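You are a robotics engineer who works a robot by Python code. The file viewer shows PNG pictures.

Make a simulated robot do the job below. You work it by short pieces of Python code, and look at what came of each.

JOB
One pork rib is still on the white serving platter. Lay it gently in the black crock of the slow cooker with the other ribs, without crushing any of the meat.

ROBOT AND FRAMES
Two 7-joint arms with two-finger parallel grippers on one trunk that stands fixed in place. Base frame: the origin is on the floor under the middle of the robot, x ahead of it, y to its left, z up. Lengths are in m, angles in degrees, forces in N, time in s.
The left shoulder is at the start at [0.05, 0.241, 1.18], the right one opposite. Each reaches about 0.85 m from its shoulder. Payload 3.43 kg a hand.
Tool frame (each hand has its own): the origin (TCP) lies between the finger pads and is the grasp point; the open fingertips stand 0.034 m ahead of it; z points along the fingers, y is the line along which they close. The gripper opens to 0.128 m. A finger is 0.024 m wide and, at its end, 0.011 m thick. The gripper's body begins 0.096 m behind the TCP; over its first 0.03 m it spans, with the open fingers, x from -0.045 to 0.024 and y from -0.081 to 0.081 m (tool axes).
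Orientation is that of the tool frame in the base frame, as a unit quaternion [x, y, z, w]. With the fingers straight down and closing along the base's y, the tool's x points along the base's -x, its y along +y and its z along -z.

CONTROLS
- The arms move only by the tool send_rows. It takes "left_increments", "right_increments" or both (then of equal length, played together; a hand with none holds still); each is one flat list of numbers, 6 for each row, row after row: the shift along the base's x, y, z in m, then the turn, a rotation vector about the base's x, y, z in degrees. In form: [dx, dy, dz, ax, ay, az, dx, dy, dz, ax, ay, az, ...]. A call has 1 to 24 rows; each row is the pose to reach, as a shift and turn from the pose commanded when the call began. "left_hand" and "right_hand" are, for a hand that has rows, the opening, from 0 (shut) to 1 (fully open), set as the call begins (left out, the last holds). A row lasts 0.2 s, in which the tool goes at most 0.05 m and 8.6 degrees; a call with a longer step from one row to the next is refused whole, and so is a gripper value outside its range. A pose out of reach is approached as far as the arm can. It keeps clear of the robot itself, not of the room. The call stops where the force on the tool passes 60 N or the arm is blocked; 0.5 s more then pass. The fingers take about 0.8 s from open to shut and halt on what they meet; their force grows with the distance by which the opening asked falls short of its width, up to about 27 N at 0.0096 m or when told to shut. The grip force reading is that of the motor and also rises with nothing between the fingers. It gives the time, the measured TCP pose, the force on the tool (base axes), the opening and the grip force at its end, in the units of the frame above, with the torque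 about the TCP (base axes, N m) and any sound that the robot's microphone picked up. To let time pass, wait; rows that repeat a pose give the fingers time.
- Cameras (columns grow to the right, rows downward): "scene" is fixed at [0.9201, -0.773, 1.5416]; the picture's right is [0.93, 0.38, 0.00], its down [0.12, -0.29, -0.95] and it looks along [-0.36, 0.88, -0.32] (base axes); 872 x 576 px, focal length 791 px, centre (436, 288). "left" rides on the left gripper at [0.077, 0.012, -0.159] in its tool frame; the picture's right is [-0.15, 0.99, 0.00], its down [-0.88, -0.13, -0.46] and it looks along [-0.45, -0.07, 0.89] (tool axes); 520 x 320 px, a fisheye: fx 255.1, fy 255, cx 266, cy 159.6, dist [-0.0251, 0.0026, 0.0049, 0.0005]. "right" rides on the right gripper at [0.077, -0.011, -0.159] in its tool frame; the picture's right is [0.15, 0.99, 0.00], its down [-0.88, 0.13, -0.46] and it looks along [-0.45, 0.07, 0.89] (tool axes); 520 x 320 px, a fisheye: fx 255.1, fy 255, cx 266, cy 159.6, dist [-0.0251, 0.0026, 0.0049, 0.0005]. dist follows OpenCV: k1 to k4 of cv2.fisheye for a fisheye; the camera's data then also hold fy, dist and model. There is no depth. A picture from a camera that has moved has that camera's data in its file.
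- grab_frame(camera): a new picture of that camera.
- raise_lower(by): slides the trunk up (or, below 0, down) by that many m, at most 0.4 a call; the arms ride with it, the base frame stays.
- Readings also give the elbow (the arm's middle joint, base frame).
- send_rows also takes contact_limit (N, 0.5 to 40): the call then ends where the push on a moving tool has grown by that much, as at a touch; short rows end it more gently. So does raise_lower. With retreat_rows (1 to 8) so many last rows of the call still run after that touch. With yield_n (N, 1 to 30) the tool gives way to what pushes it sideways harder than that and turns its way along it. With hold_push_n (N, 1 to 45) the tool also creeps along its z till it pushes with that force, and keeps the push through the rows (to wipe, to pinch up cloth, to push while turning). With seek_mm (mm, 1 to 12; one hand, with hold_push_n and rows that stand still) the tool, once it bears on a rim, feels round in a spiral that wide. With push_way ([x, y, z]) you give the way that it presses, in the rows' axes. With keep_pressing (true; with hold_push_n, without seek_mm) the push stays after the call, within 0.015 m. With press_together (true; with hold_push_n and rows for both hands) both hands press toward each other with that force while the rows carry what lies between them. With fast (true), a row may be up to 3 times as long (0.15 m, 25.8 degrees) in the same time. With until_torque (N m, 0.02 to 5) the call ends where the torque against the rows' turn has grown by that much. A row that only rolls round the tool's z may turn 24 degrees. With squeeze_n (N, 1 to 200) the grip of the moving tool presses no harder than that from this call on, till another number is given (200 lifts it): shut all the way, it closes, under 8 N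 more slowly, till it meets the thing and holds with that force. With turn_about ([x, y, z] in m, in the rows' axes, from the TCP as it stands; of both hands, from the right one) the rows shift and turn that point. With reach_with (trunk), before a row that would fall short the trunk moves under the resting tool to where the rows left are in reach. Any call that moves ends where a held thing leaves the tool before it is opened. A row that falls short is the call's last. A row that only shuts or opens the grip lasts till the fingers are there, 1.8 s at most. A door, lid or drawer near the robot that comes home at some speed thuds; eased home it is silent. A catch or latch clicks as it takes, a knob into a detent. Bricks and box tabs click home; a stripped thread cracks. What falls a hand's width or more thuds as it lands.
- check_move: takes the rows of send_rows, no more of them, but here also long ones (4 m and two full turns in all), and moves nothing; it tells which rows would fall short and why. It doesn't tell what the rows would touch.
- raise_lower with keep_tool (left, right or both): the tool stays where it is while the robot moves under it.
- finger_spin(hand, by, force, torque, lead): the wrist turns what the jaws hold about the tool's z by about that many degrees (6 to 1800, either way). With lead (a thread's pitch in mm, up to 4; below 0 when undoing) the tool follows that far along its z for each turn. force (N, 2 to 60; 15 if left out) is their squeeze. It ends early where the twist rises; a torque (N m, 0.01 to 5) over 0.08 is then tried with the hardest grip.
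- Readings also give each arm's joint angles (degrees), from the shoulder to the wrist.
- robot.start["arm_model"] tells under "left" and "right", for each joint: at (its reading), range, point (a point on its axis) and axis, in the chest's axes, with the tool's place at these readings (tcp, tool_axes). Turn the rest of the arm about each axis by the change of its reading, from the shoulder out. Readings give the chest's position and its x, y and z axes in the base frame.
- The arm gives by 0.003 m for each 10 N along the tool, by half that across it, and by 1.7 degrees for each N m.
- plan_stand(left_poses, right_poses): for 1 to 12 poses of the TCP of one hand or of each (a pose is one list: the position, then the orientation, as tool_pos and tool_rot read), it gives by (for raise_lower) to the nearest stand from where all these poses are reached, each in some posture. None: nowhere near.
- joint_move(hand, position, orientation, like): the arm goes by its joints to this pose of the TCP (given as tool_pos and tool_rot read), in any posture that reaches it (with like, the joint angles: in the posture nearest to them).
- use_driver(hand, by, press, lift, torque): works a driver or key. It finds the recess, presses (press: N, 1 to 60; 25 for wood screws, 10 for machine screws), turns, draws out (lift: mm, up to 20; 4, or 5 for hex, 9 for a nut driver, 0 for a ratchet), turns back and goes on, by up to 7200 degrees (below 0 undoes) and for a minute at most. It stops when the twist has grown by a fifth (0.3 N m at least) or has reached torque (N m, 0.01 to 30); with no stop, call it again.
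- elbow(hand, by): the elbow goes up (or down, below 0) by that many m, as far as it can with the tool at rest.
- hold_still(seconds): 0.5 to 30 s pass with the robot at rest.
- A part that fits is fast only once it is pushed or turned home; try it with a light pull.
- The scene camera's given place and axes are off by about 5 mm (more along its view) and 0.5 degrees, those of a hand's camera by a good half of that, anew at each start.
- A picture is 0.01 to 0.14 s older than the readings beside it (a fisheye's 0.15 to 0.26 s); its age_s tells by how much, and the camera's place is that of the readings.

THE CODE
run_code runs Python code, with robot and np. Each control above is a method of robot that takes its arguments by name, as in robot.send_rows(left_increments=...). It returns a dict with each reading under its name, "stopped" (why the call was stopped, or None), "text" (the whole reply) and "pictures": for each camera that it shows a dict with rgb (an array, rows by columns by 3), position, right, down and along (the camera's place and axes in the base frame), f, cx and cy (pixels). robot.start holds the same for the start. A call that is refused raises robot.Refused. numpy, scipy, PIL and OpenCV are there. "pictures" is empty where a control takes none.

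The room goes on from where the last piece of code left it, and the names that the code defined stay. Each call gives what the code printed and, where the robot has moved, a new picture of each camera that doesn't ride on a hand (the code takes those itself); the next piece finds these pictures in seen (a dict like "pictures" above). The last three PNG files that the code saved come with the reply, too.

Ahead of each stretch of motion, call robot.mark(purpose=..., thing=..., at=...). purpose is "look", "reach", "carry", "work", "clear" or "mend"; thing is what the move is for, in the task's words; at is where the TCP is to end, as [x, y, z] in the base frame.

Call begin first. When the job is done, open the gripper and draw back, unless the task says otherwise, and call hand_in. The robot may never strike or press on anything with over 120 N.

Request:
begin()

```text
The code runs in /workdir/runs/start0.
clock: 0.0
left_tool_pos: [0.301, 0.4543, 1.3834]
left_tool_rot: [0.0, 1.0, 0.001, 0.0]
left_wrist_force: [0.5, 0.1, 0.5]
left_moment: [-0.01, 0.0, -0.02]
left_grip_width: 0.1279
left_finger_force: 0.0
left_joint angles: [163.0, -3.8, 114.2, 59.8, 18.8, 115.2, 123.6]
left_elbow: [0.1487, 0.2402, 1.4749]
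right_tool_pos: [0.3045, 0.0265, 1.3344]
right_tool_rot: [0.0, 1.0, 0.001, 0.001]
right_wrist_force: [0.1, 0.2, -0.1]
right_moment: [0.04, -0.04, 0.01]
right_grip_width: 0.128
right_finger_force: 0.1
right_joint angles: [142.8, 1.5, -83.1, 64.6, -41.4, 115.2, -101.9]
right_elbow: [0.2349, -0.2282, 1.4299]
trunk travel left (down, up): [-0.352, 0.05]
chest position: [0.001, -0.0002, 1.1818]
chest axes: [[1.0, 0.0, 0.0], [0.0, 1.0, 0.0], [0.0, 0.0, 1.0]]
at 0 s; pictures: scene
```

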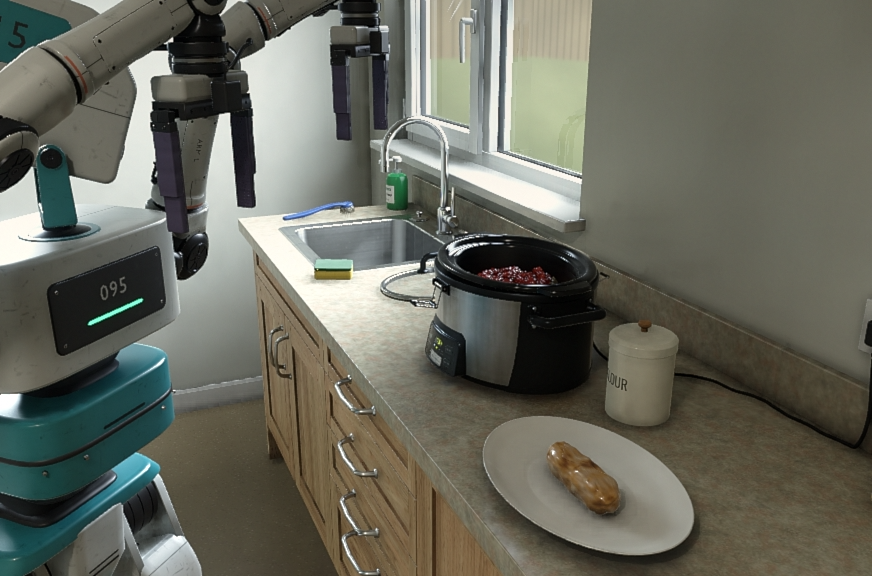

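```python
from PIL import Image
import cv2
print(robot.start.keys())
P={}
for c in ['scene','right','left']:
    r=robot.grab_frame(camera=c)
    p=r['pictures'][c]; P[c]=p
    print(c,{k:v for k,v in p.items() if k!='rgb'})
    Image.fromarray(p['rgb']).resize((p['rgb'].shape[1]*2,p['rgb'].shape[0]*2),Image.LANCZOS).save(c+'0.png')
print(robot.start['arm_model'])
```

```text
dict_keys(['stopped', 'text', 'clock', 'left_tool_pos', 'left_tool_rot', 'left_wrist_force', 'left_moment', 'left_grip_width', 'left_finger_force', 'left_joint angles', 'left_elbow', 'right_tool_pos', 'right_tool_rot', 'right_wrist_force', 'right_moment', 'right_grip_width', 'right_finger_force', 'right_joint angles', 'right_elbow', 'trunk travel left (down, up)', 'chest position', 'chest axes', 'pictures', 'arm_model'])
scene {'position': array([ 0.9201, -0.773 ,  1.5416]), 'right': array([0.9259, 0.3778, 0.    ]), 'down': array([ 0.1203, -0.2947, -0.948 ]), 'along': array([-0.3582,  0.8777, -0.3183]), 'f': 791.3, 'cx': 436.0, 'cy': 288.0, 'age_s': 0.077}
right {'position': array([0.2271, 0.0139, 1.4934]), 'right': array([-0.1459,  0.9893,  0.0013]), 'down': array([0.8805, 0.1292, 0.4562]), 'along': array([ 0.4511,  0.0678, -0.8899]), 'f': 255.1, 'cx': 266.0, 'cy': 159.6, 'fy': 255.0, 'dist': array([-0.0251,  0.0026,  0.0049,  0.0005]), 'model': 'fisheye', 'age_s': 0.213}
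left {'position': array([0.2231, 0.4663, 1.5423]), 'right': array([0.147 , 0.9891, 0.0018]), 'down': array([ 0.8808, -0.1318,  0.4549]), 'along': array([ 0.4502, -0.0652, -0.8906]), 'f': 255.1, 'cx': 266.0, 'cy': 159.6, 'fy': 255.0, 'dist': array([-0.0251,  0.0026,  0.0049,  0.0005]), 'model': 'fisheye', 'age_s': 0.237}
{'left': {'at': [163.02, -3.76, 114.23, 59.77, 18.82, 115.16, 123.61], 'range': [[-66.0, 170.0], [-23.0, 147.0], [-147.0, 147.0], [2.0, 144.0], [-164.0, 164.0], [-115.0, 115.0], [-172.0, 172.0]], 'point': [[0.05, 0.1767, 0.0], [0.05, 0.2411, 0.0], [0.0771, 0.235, 0.0888], [0.1486, 0.239, 0.2946], [0.1976, 0.301, 0.3526], [0.2998, 0.4547, 0.4396], [0.2998, 0.4547, 0.3846]], 'axis': [[0.0, -1.0, 0.0], [-0.9564, 0.0, 0.2921], [-0.2914, 0.0656, -0.9543], [-0.8643, 0.4096, 0.2921], [-0.501, -0.7532, -0.4263], [-0.8327, 0.5538, 0.0002], [-0.0005, -0.0012, 1.0]], 'slides': [False, False, False, False, False, False, False], 'tcp': [0.2999, 0.4549, 0.2036], 'tool_axes': [[-1.0, 0.0003, -0.0005], [0.0003, 1.0, 0.0012], [0.0005, 0.0012, -1.0]]}, 'right': {'at': [142.8, 1.53, -83.09, 64.57, -41.39, 115.16, -101.94], 'range': [[-66.0, 170.0], [-23.0, 147.0], [-147.0, 147.0], [2.0, 144.0], [-164.0, 164.0], [-115.0, 115.0], [-172.0, 172.0]], 'point': [[0.05, -0.1768, 0.0], [0.05, -0.2412, 0.0], [0.1062, -0.2436, 0.0741], [0.2358, -0.2296, 0.2487], [0.2654, -0.1537, 0.3033], [0.3036, 0.0268, 0.3903], [0.3037, 0.0269, 0.3353]], 'axis': [[0.0, -1.0, 0.0], [0.7965, 0.0, -0.6046], [0.6044, -0.0267, 0.7963], [-0.7927, -0.1202, 0.5976], [0.1875, 0.8847, 0.4267], [-0.9782, 0.2075, -0.0004], [0.0007, 0.0016, -1.0]], 'slides': [False, False, False, False, False, False, False], 'tcp': [0.3038, 0.0272, 0.1543], 'tool_axes': [[-1.0, 0.0006, -0.0007], [0.0006, 1.0, 0.0016], [0.0007,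 0.0016, -1.0]]}}
at 0 s; pictures: scene0.png, right0.png, left0.png
```

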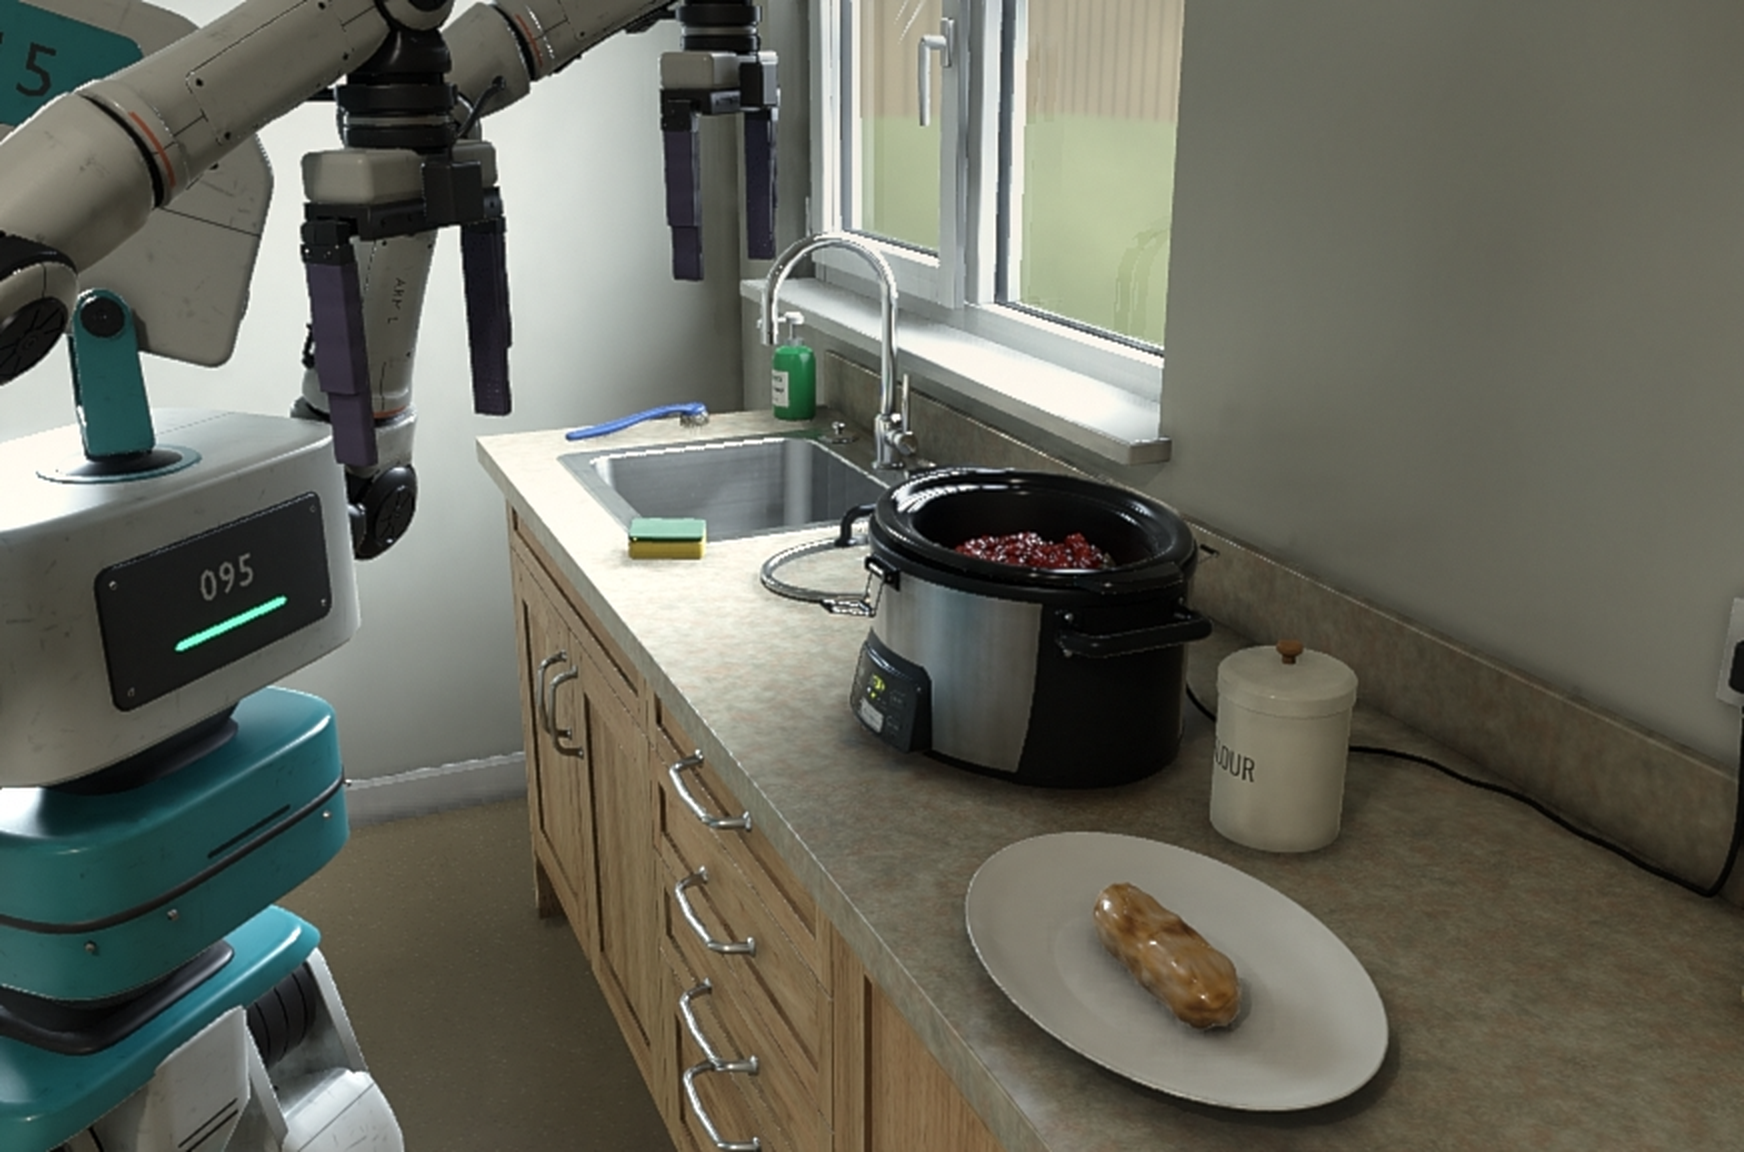

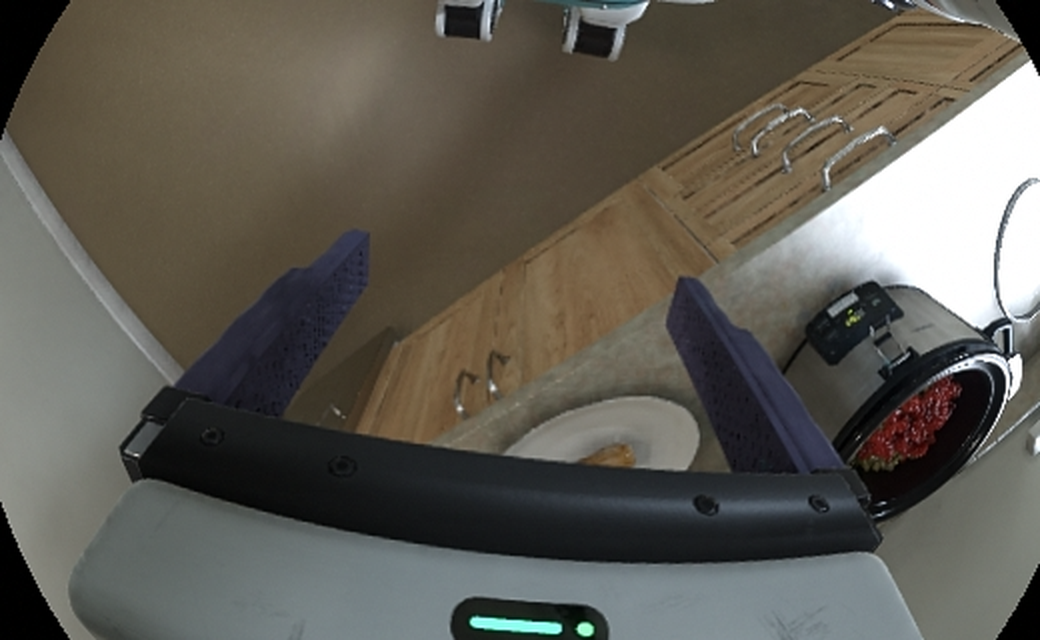

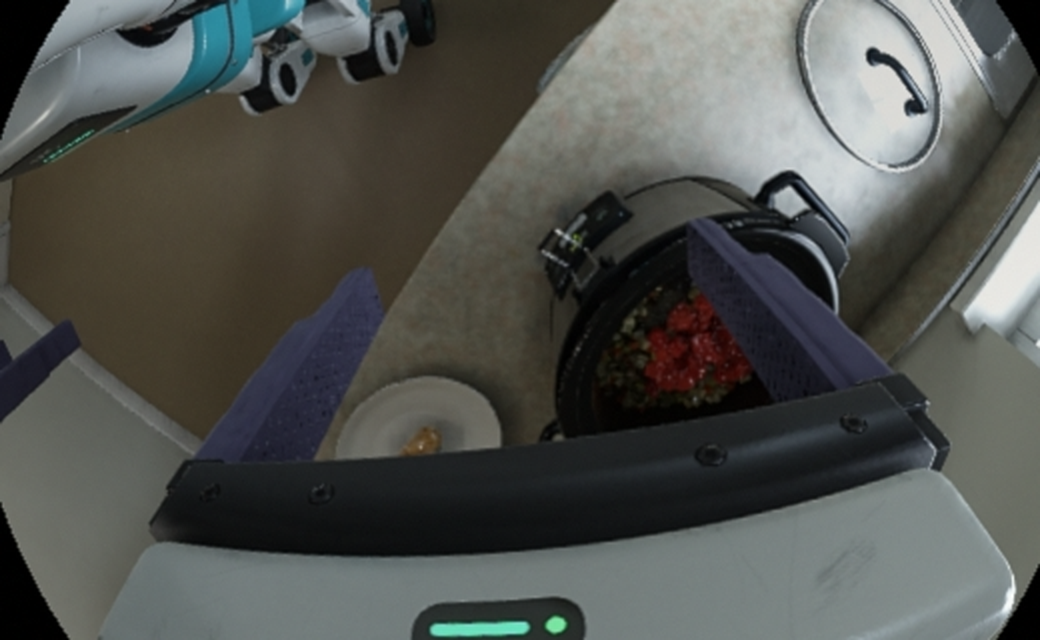

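```python
from scipy.spatial.transform import Rotation as R
def ray(p,u,v):
    if p.get('model')=='fisheye':
        K=np.array([[p['f'],0,p['cx']],[0,p['fy'],p['cy']],[0,0,1]])
        xy=cv2.fisheye.undistortPoints(np.array([[[u,v]]],float),K,np.array(p['dist']).reshape(4,1))[0,0]
    else: xy=[(u-p['cx'])/p['f'],(v-p['cy'])/p['f']]
    d=xy[0]*np.array(p['right'])+xy[1]*np.array(p['down'])+np.array(p['along'])
    return np.array(p['position']),d/np.linalg.norm(d)
def proj(p,X):
    X=np.atleast_2d(X)-p['position']
    c=np.stack([X@p['right'],X@p['down'],X@p['along']],1)
    if p.get('model')=='fisheye':
        r=np.hypot(c[:,0],c[:,1]); th=np.arctan2(r,c[:,2]); k=p['dist']
        td=th*(1+k[0]*th**2+k[1]*th**4+k[2]*th**6+k[3]*th**8)
        return np.stack([p['cx']+p['f']*td*c[:,0]/r,p['cy']+p['fy']*td*c[:,1]/r],1)
    return np.stack([p['cx']+p['f']*c[:,0]/c[:,2],p['cy']+p['f']*c[:,1]/c[:,2]],1)
def tri(*obs):
    A=np.zeros((3,3));b=np.zeros(3);rs=[]
    for p,u,v in obs:
        o,d=ray(p,u,v);M=np.eye(3)-np.outer(d,d);A+=M;b+=M@o;rs.append((o,M))
    X=np.linalg.solve(A,b)
    return X.round(4),[round(float(np.linalg.norm(M@(X-o))),4) for o,M in rs]
def onz(p,u,v,z):
    o,d=ray(p,u,v);return o+d*(z-o[2])/d[2]
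def crop(p,x0,y0,x1,y1,s,name,gamma=1.0,pts=None,step=10):
    im=p['rgb'][y0:y1,x0:x1]
    im=(255*(im/255.)**gamma).astype(np.uint8)
    im=cv2.resize(im,None,fx=s,fy=s,interpolation=cv2.INTER_CUBIC)
    for x in range((x0//step+1)*step,x1,step):
        X=int((x-x0+.5)*s);cv2.line(im,(X,0),(X,8),(255,255,0),1)
        if x%(2*step)==0:cv2.putText(im,str(x),(X-12,22),0,.4,(255,255,0),1)
    for y in range((y0//step+1)*step,y1,step):
        Y=int((y-y0+.5)*s);cv2.line(im,(0,Y),(8,Y),(255,255,0),1)
        if y%(2*step)==0:cv2.putText(im,str(y),(10,Y+4),0,.4,(255,255,0),1)
    if pts is not None:
        for u,v in pts: cv2.circle(im,(int((u-x0+.5)*s),int((v-y0+.5)*s)),2,(0,255,0),-1)
    Image.fromarray(im).save(name)
crop(P['scene'],410,220,630,400,5,'a.png',.7)
crop(P['right'],390,125,520,275,7,'b.png',.7)
crop(P['left'],255,70,440,235,6,'c.png',.6)
```

```text
at 0 s; pictures: a.png, b.png, c.png
```

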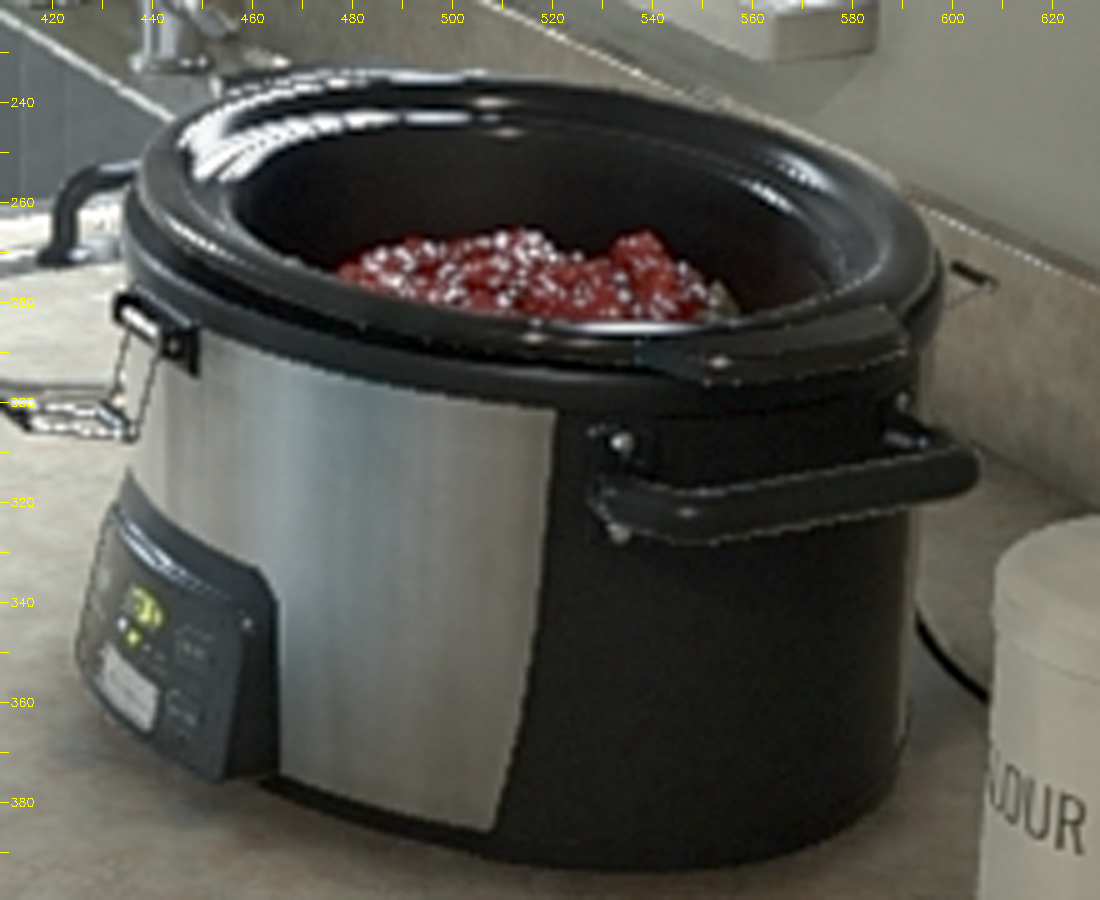

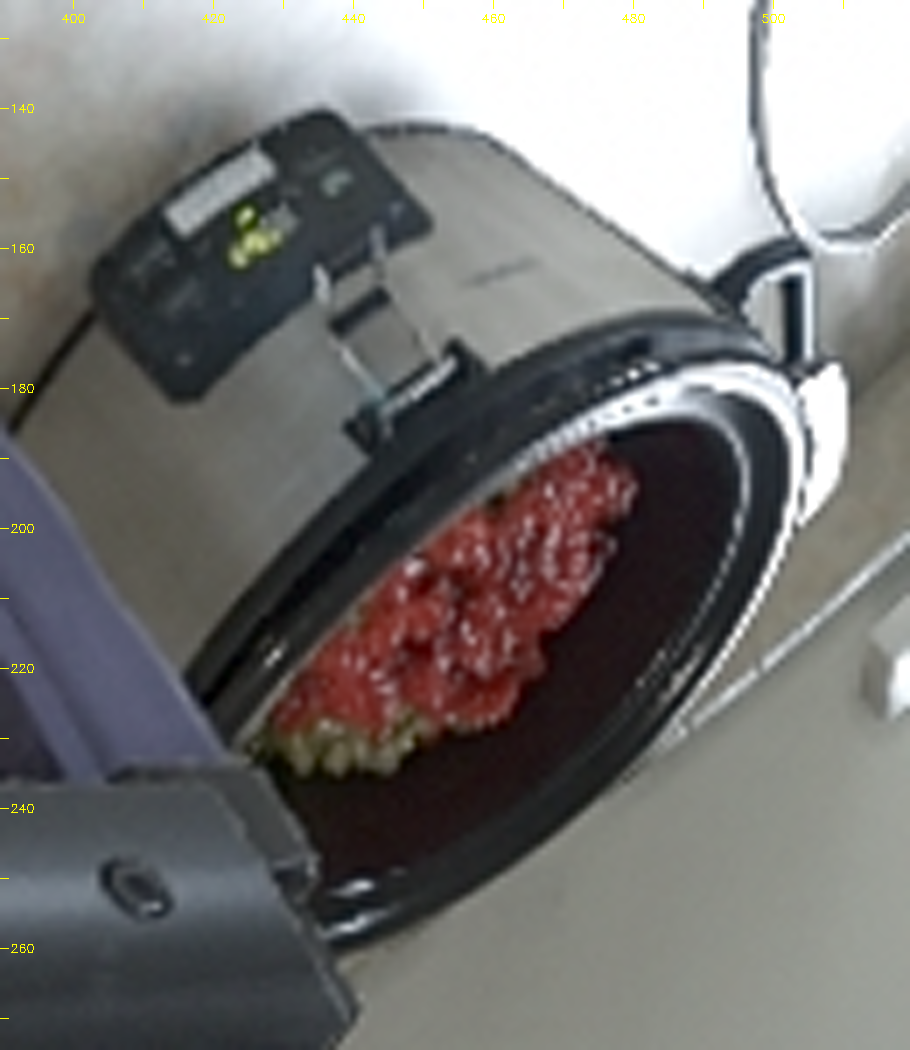

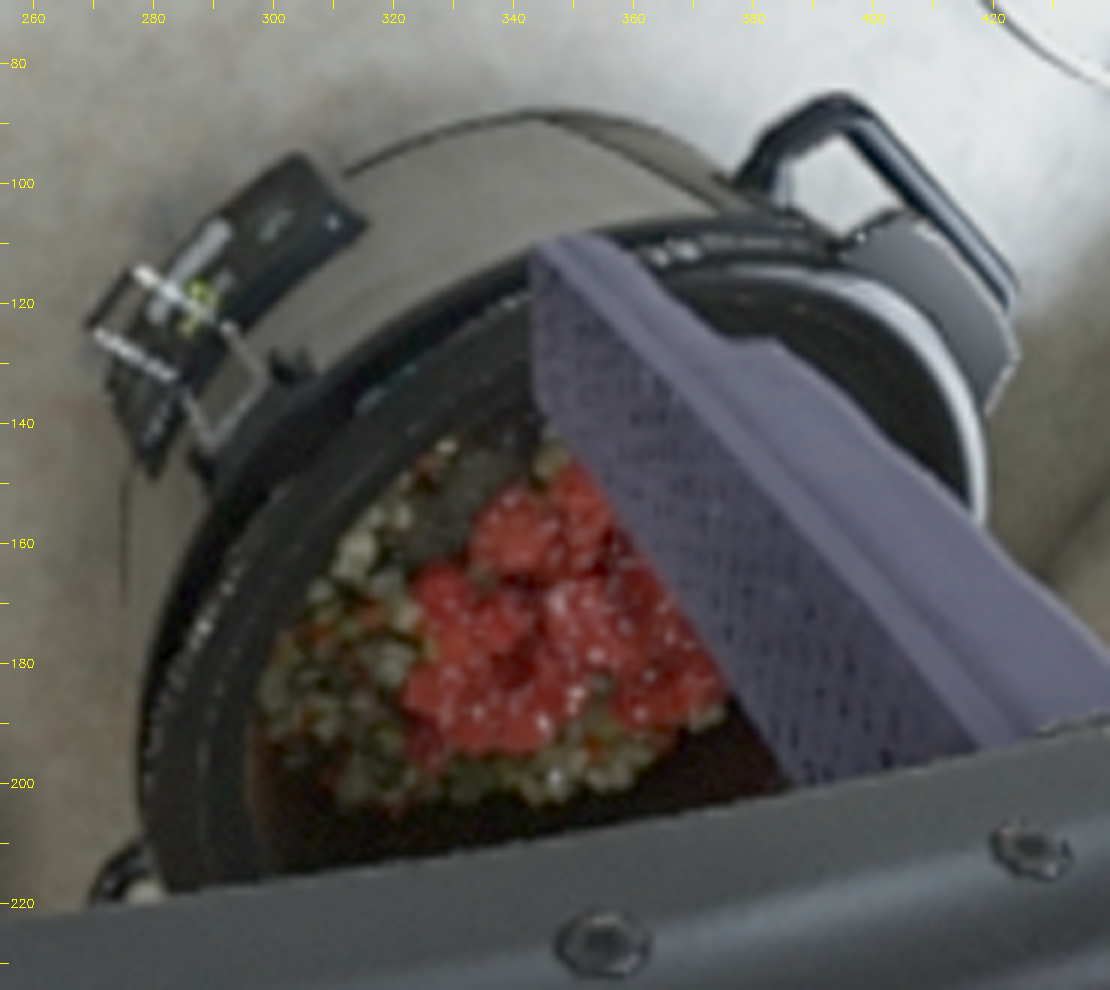

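```python
S,Rr,L=P['scene'],P['right'],P['left']
print('display',tri((S,438.5,341),(Rr,426,159.5),(L,287,120)))
print('led',tri((S,436,347),(Rr,424.6,155.5)))
print('panel screw',tri((S,459,344),(Rr,415.7,176)))
print('panel bottom corner',tri((S,454,376),(Rr,402.5,165)))
print('red heap', tri((S,538,267),(Rr,458,226),(L,368,186)))
crop(S,470,400,710,570,5,'a.png',.8)
crop(Rr,240,185,370,250,8,'b.png',.8)
crop(L,155,175,265,240,8,'c.png',.7)
```

```text
display (array([0.4175, 0.4815, 0.9801]), [0.006, 0.0117, 0.0084])
led (array([0.4156, 0.4625, 0.9796]), [0.0004, 0.0004])
panel screw (array([0.4678, 0.4419, 1.0016]), [0.0005, 0.0005])
panel bottom corner (array([0.4659, 0.4253, 0.9471]), [0.0005, 0.0005])
red heap (array([0.5587, 0.6403, 1.0889]), [0.0103, 0.0186, 0.0123])
at 0 s; pictures: a.png, b.png, c.png
```

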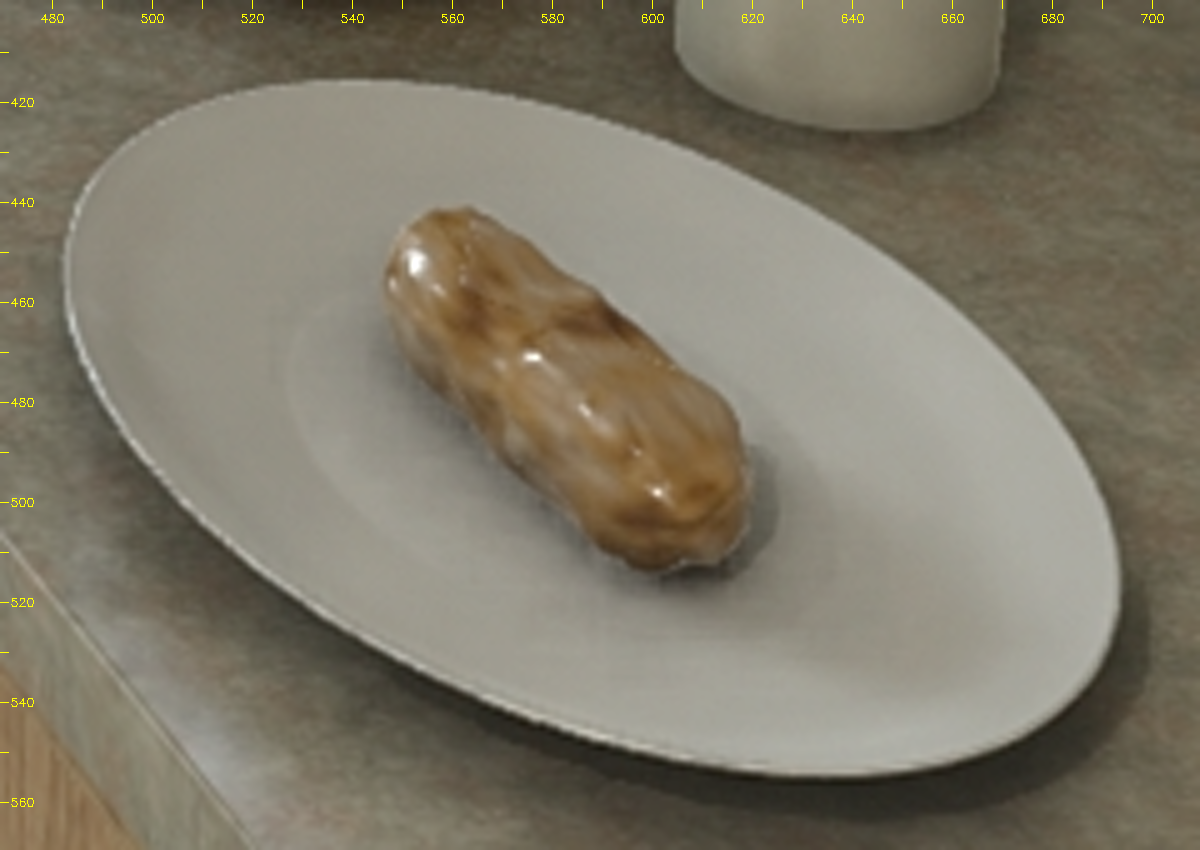

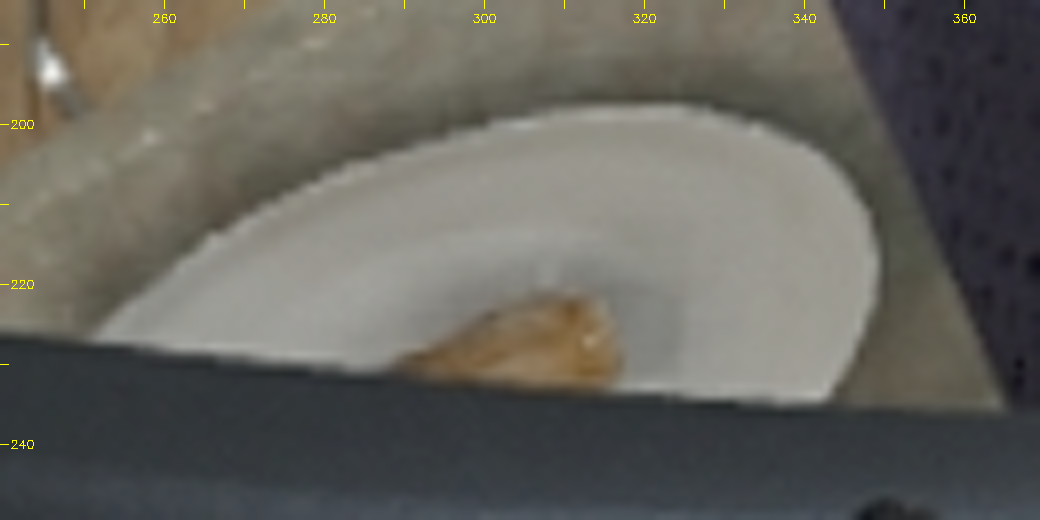

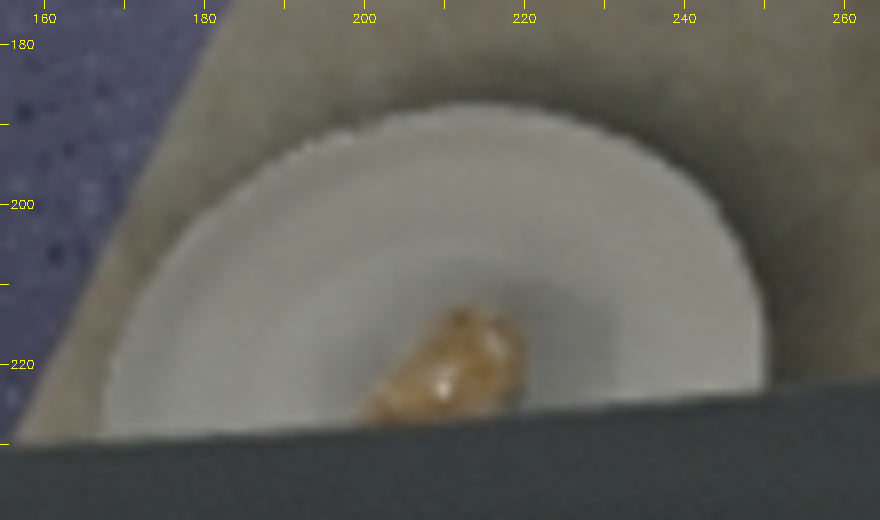

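```python
from scipy.optimize import least_squares
def c2p(pts,x0,y0,s): return [(x/s+x0-.5,y/s+y0-.5) for x,y in pts]
def fit_ell(obs,x0):
    def res(q):
        cx,cy,z,a,b,th=q;out=[]
        for p,pts in obs:
            for u,v in pts:
                X=onz(p,u,v,z)[:2]-[cx,cy]
                x=X@[np.cos(th),np.sin(th)];y=X@[-np.sin(th),np.cos(th)]
                out.append((np.hypot(x/a,y/b)-1)*np.sqrt(a*b))
        return out
    r=least_squares(res,x0);return r.x,np.std(r.fun)
plS=c2p([(63,270),(100,170),(200,103),(350,78),(550,103),(750,175),(950,308),(1080,470),(1121,590),(1070,700),(950,762),(820,777),(650,752),(450,685),(250,565),(110,420)],470,400,5)
plR=c2p([(95,338),(200,245),(330,175),(480,125),(650,102),(780,130),(855,190),(880,260),(860,350)],240,185,8)
plL=c2p([(103,420),(130,310),(210,205),(330,135),(480,102),(620,135),(720,220),(767,340)],155,175,8)
q,e=fit_ell([(S,plS),(Rr,plR),(L,plL)],[.68,.15,.93,.17,.12,-1]);print('plate',q,np.degrees(q[5]),e)
print('rib end',tri((S,560,453),(Rr,311,228),(L,213,219)))
# crock inner edge
crS=c2p([(235,210),(260,175),(340,137),(450,125),(560,133),(680,160),(780,205),(835,260)],410,220,5)
crR=c2p([(625,430),(690,418),(735,450),(745,510),(705,600),(640,690),(540,780),(440,855),(350,890)],390,125,7)
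crL=c2p([(255,850),(246,740),(270,630),(340,525),(430,440),(520,392)],255,70,6)
qc,e=fit_ell([(S,crS),(Rr,crR),(L,crL)],[.53,.55,1.12,.14,.1,-1]);print('crock',qc,np.degrees(qc[5]),e)
for z in [.93,.94,.95,.96]:
    print(z,onz(S,560,453,z),onz(S,603,497,z),onz(S,583,477,z))
```

```text
plate [ 0.74496289  0.18814808  0.94703874  0.17784093  0.12481162 -0.79920747] -45.7912147305361 0.004798653300993832
rib end (array([0.7058, 0.225 , 0.9483]), [0.0045, 0.007, 0.0053])
crock [ 0.51830613  0.58353592  1.11941714  0.12345859  0.09521348 -0.64169575] -36.766458167972054 0.0056451058265427735
0.93 [0.69723087 0.26469981 0.93      ] [0.77919413 0.17296851 0.93      ] [0.74330745 0.21222003 0.93      ]
0.94 [0.7008749  0.24773284 0.94      ] [0.78149802 0.1575014  0.94      ] [0.74619811 0.19611113 0.94      ]
0.95 [0.70451894 0.23076587 0.95      ] [0.78380191 0.14203429 0.95      ] [0.74908877 0.18000224 0.95      ]
0.96 [0.70816297 0.21379891 0.96      ] [0.7861058  0.12656718 0.96      ] [0.75197942 0.16389334 0.96      ]
at 0 s; pictures: none, as the robot has not moved
```

```python
R0=R.from_quat([0,1,0,0])
def ori(yaw,t,r):
    # yaw: heading of rib axis; t: fingers lean along it; r: fingers lean to its left
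    return R.from_euler('z',yaw,degrees=True)*R.from_euler('x',r,degrees=True)*R.from_euler('y',-t,degrees=True)*R0
st=robot.start
p0=np.array(st['left_tool_pos']);q0=R.from_quat(st['left_tool_rot'])
def row(p,Q,pb,Qb): return list(np.array(p)-pb)+list((Q*Qb.inv()).as_rotvec(degrees=True))
g=np.array([.745,.185,.962])
for t,r in [(20,0),(30,0),(35,0),(40,0),(25,8),(30,5),(30,8),(20,12)]:
    Q=ori(-48,t,r)
    z=Q.apply([0,0,1]);w=g-.236*z
    c=robot.check_move(left_increments=row(g-.12*z,Q,p0,q0)+row(g,Q,p0,q0))
    print(t,r,z.round(2),round(np.linalg.norm(w-[.05,.241,1.18]),3),c['text'])
    print('   ',robot.plan_stand(left_poses=[list(g)+list(Q.as_quat())])['text'])
```

```text
20 0 [ 0.23 -0.25 -0.94] 0.641 left hand would fall short: row 1, 2 (row 1: the arm is stretched; short by 0.022 m and 2.0 degrees; no clear posture reaches the last pose from here; it does with the tool turned by [19.0, -21.0, 10.0] degrees about the base axes; with reach_with the robot looks for a place from which the rows are in reach)
    by: None
30 0 [ 0.33 -0.37 -0.87] 0.617 left hand would fall short: row 2 (row 2: joint 4 at its end (1 is at the shoulder); short by 0.014 m and 0.0 degrees; no clear posture reaches the last pose from here; it does with the tool turned by [-2.0, -14.0, 5.0] degrees about the base axes; with reach_with the robot looks for a place from which the rows are in reach)
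    by: None
35 0 [ 0.38 -0.43 -0.82] 0.607 every row is in reach
    by: None
40 0 [ 0.43 -0.48 -0.77] 0.597 every row is in reach
    by: None
25 8 [ 0.38 -0.23 -0.9 ] 0.606 every row is in reach
    by: None
30 5 [ 0.39 -0.32 -0.86] 0.603 every row is in reach
    by: None
30 8 [ 0.42 -0.29 -0.86] 0.595 every row is in reach
    by: None
20 12 [ 0.37 -0.12 -0.92] 0.607 left hand would fall short: row 1, 2 (row 1: the arm would meet the robot's body; short by 0.138 m and 13.0 degrees; another posture of the arm reaches the last pose; with reach_with the robot looks for a place from which the rows are in reach)
    by: None
at 0 s; pictures: scene
```

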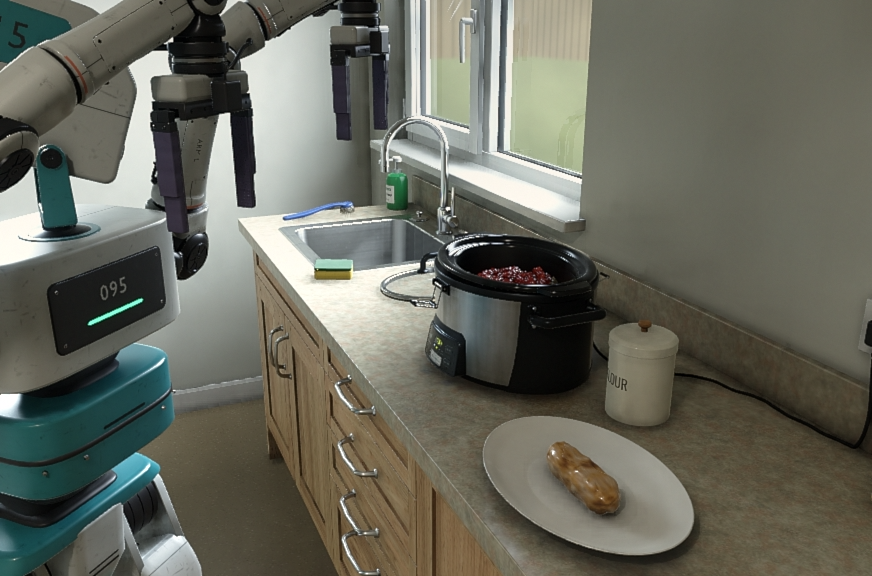

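```python
Qg=ori(-48,33,4);zg=Qg.apply([0,0,1])
pre=g-.12*zg
for yaw in [-45,-35,-25]:
    Qp=ori(yaw,33,4)
    rows=row(pre,Qg,p0,q0)+row(g,Qg,p0,q0)+row([.70,.26,1.17],Qg,p0,q0)+row([.52,.58,1.19],Qp,p0,q0)+row([.52,.58,1.10],Qp,p0,q0)
    print(yaw,robot.check_move(left_increments=rows)['text'])
def camat(p,Q):
    c=dict(L);D=Q*q0.inv()
    c['position']=p+D.apply(L['position']-p0)
    for k in ['right','down','along']:c[k]=D.apply(L[k])
    return c
def ell(q,n=40):
    t=np.linspace(0,2*np.pi,n);cx,cy,z,a,b,th=q
    return np.stack([cx+a*np.cos(t)*np.cos(th)-b*np.sin(t)*np.sin(th),cy+a*np.cos(t)*np.sin(th)+b*np.sin(t)*np.cos(th),z+0*t],1)
im=cv2.resize(L['rgb'],None,fx=2,fy=2)
for i,(p,Q) in enumerate([([.48,.44,1.33],ori(-8,18,4)),([.52,.43,1.31],ori(-10,22,4)),([.46,.45,1.33],ori(-5,22,4))]):
    c=camat(np.array(p),Q);col=[(255,0,0),(0,255,0),(0,128,255)][i]
    print(c['position'])
    for qq in [qc,q]:
        cv2.polylines(im,[(proj(c,ell(qq))*2).astype(np.int32)],True,col,2)
Image.fromarray(im).save('a.png')
```

```text
-45 every row is in reach
-35 every row is in reach
-25 every row is in reach
[0.35849313 0.46053715 1.45757714]
[0.39096087 0.4568633  1.42869661]
[0.32911061 0.46551458 1.44869661]
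at 0 s; pictures: scene, a.png
```

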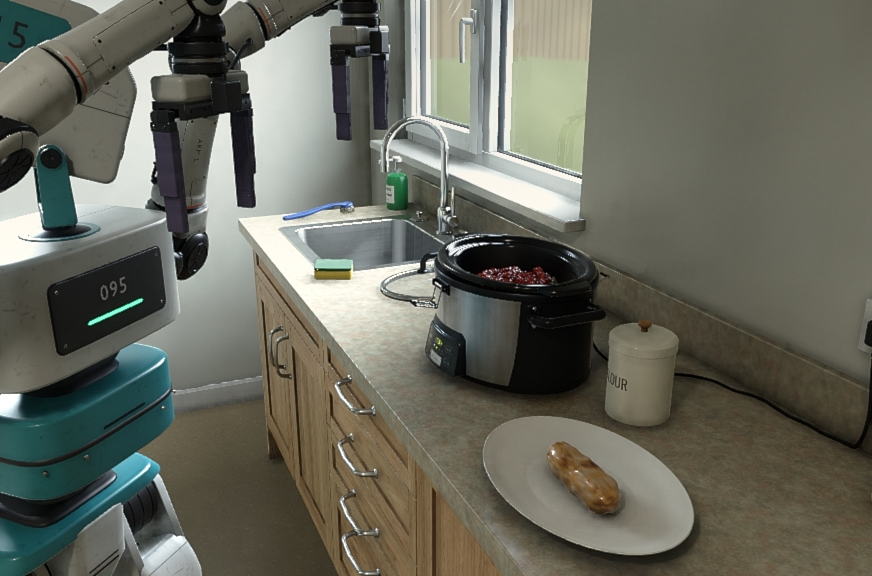

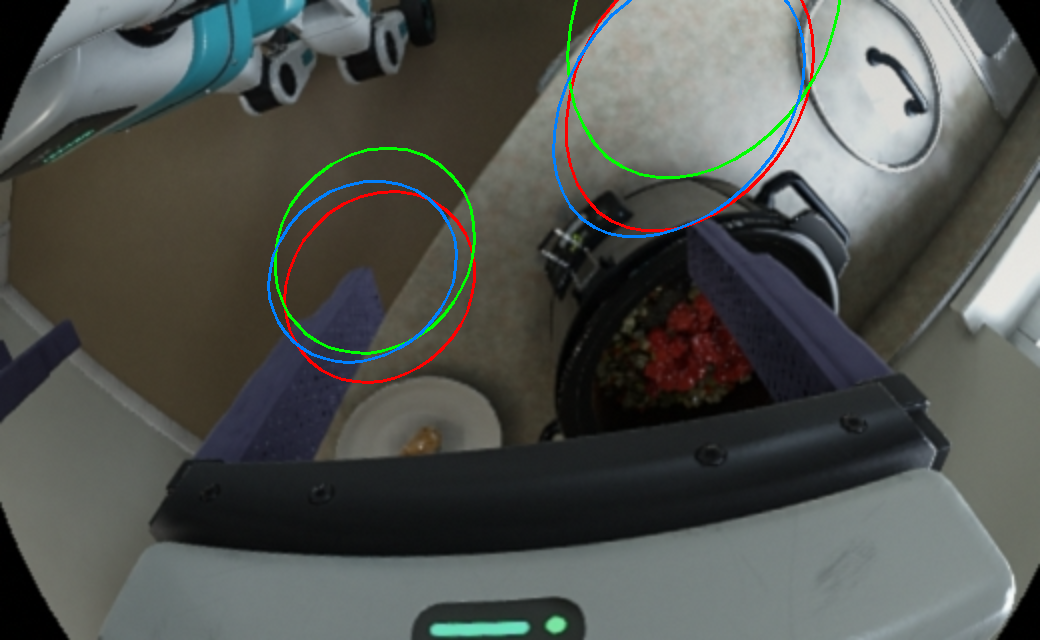

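```python
from scipy.interpolate import CubicSpline, PchipInterpolator
cmd={'p':p0.copy(),'Q':q0}
def path(wps,step=.035,ang=6.,ease=True):
    ps=np.array([cmd['p']]+[np.array(w[0],float) for w in wps])
    rv=np.array([[0,0,0]]+[(w[1]*cmd['Q'].inv()).as_rotvec(degrees=True) for w in wps])
    d=np.maximum(np.linalg.norm(np.diff(ps,axis=0),axis=1)/step,np.linalg.norm(np.diff(rv,axis=0),axis=1)/ang)
    s=np.r_[0,np.cumsum(d)];f=PchipInterpolator(s,np.c_[ps-ps[0],rv])
    n=min(24,max(2,int(np.ceil(s[-1]*(1.25 if ease else 1)))))
    t=np.arange(1,n+1)/n
    if ease:t=.5*t+.5*(3*t**2-2*t**3)
    return f(t*s[-1])
def go(wps,step=.035,ang=6.,ease=True,**kw):
    rows=path(wps,step,ang,ease)
    r=robot.send_rows(left_increments=[float(x) for x in rows.ravel()],**kw)
    if r['stopped']: cmd['p']=np.array(r['left_tool_pos']);cmd['Q']=R.from_quat(r['left_tool_rot'])
    else: cmd['p']=np.array(wps[-1][0],float);cmd['Q']=wps[-1][1]
    print('\n'.join(l for l in r['text'].split('\n') if not l.startswith('right')))
    return r
w1=([.48,.43,1.33],ori(-14,16,2))
print(robot.check_move(left_increments=path([w1]).ravel().tolist())['text'])
robot.mark(purpose='reach',thing='pork rib',at=[.745,.185,.962])
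r=go([w1])
L1=robot.grab_frame(camera='left')['pictures']['left']
crop(L1,0,0,520,320,2,'a.png',.8,step=20)
crop(L1,280,0,440,140,7,'b.png',.6)
```

```text
every row is in reach
clock: 1.9
left_tool_pos: [0.4782, 0.4288, 1.3308]
left_tool_rot: [0.123, 0.983, 0.001, 0.139]
left_wrist_force: [-1.3, 0.4, 0.3]
left_moment: [-0.01, -0.04, 0.02]
left_grip_width: 0.1279
left_finger_force: 0.0
left_joint angles: [151.6, -1.8, 123.8, 54.7, 37.9, 97.7, 124.6]
left_elbow: [0.2066, 0.2469, 1.4489]
left joints allow a turn about the tool's z of: [300.0, -50.0]
trunk travel left (down, up): [-0.352, 0.05]
chest position: [0.001, -0.0002, 1.1816]
chest axes: [[1.0, 0.0, 0.0], [0.0, 1.0, 0.0], [0.0, 0.0, 1.0]]
at 2 s; pictures: scene, a.png, b.png
```

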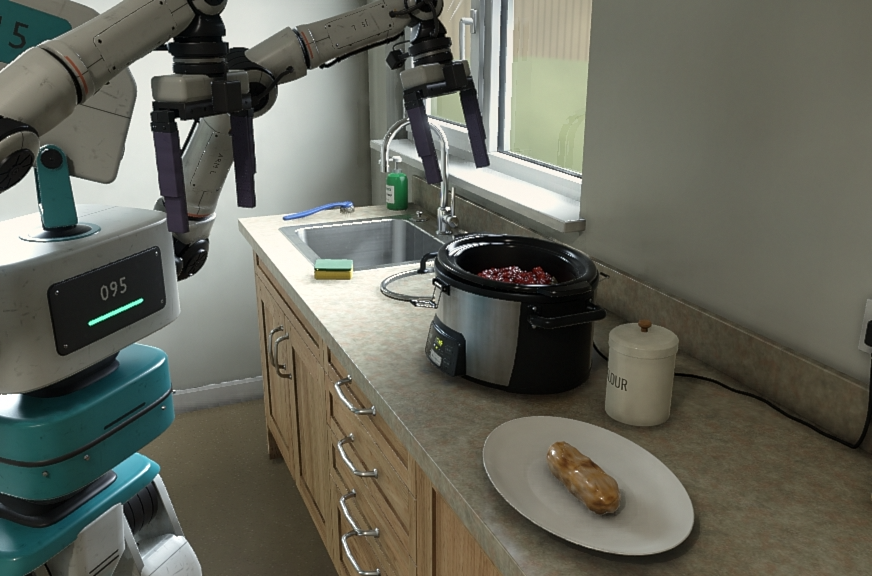

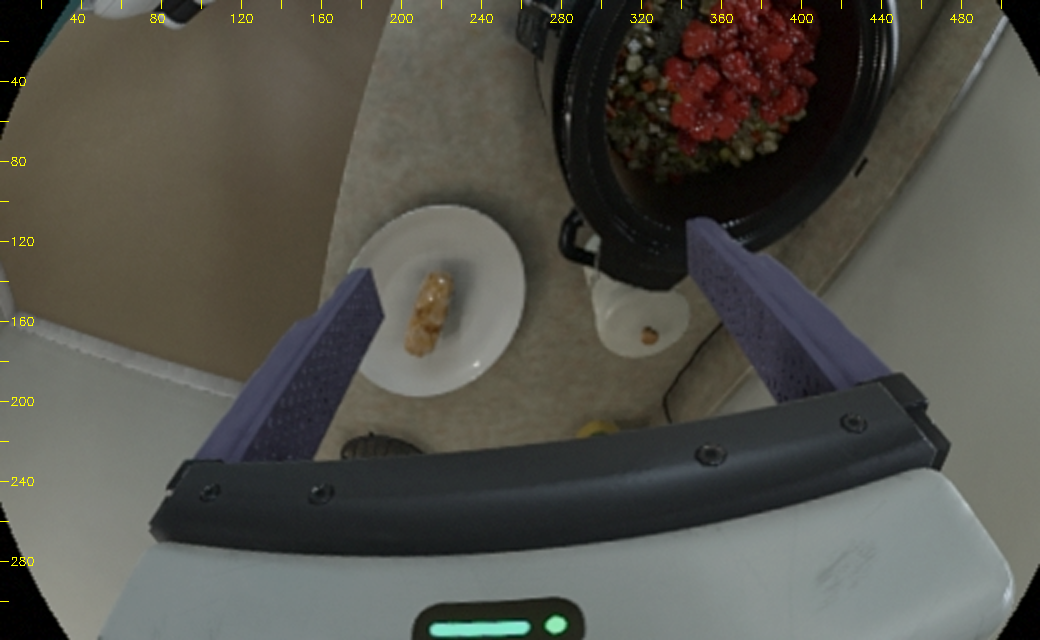

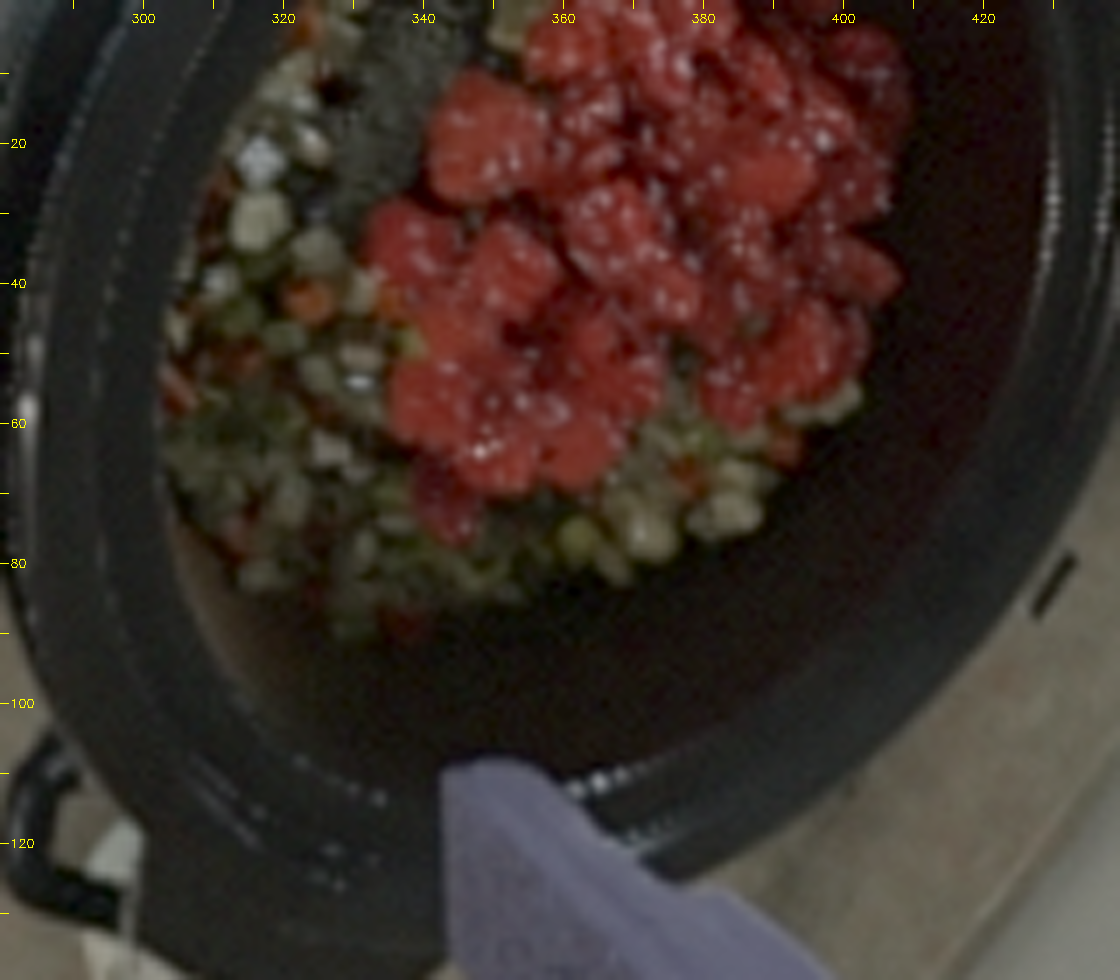

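```python
from scipy.ndimage import uniform_filter, gaussian_filter
L1b=robot.grab_frame(camera='left')['pictures']['left'];print(L1['position'],L1b['position'],np.abs(L1b['rgb'].astype(float)-L1['rgb']).mean())
L1=L1b
def ortho(p,xs,ys,z):
    X,Y=np.meshgrid(xs,ys);uv=proj(p,np.c_[X.ravel(),Y.ravel(),np.full(X.size,z)]).astype(np.float32)
    return cv2.remap(p['rgb'],uv[:,0].reshape(X.shape),uv[:,1].reshape(X.shape),cv2.INTER_CUBIC)
xs=np.arange(.35,.72,.001);ys=np.arange(.76,.39,-.001)
zs=np.arange(.98,1.16,.002);sc=[]
for z in zs:
    a=ortho(L,xs,ys,z).astype(float);b=gaussian_filter(ortho(L1,xs,ys,z).astype(float),(1,1,0))
    a-=gaussian_filter(a,(8,8,0));b-=gaussian_filter(b,(8,8,0))
    u=lambda x:gaussian_filter(x.sum(2),7)
    sc.append(u(a*b)/np.sqrt(u(a*a)*u(b*b)+1))
sc=np.array(sc);Z=zs[sc.argmax(0)];C=sc.max(0)
im=cv2.resize((255*(ortho(L1,xs,ys,1.08)/255.)**.6).astype(np.uint8),None,fx=3,fy=3)
for i in range(0,len(ys),15):
    for j in range(0,len(xs),15):
        if C[i,j]>.75:cv2.putText(im,'%d'%round(Z[i,j]*1000-1000),(j*3-8,i*3+4),0,.45,(0,255,255),1)
Image.fromarray(im).save('a.png')
crop(L1,170,95,275,205,8,'b.png',.8)
crop(L1,255,0,465,160,5,'c.png',.5)
```

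```text
[0.366  0.4639 1.4632] [0.366  0.4639 1.4632] 3.781482371794872
at 2 s; pictures: a.png, b.png, c.png
```

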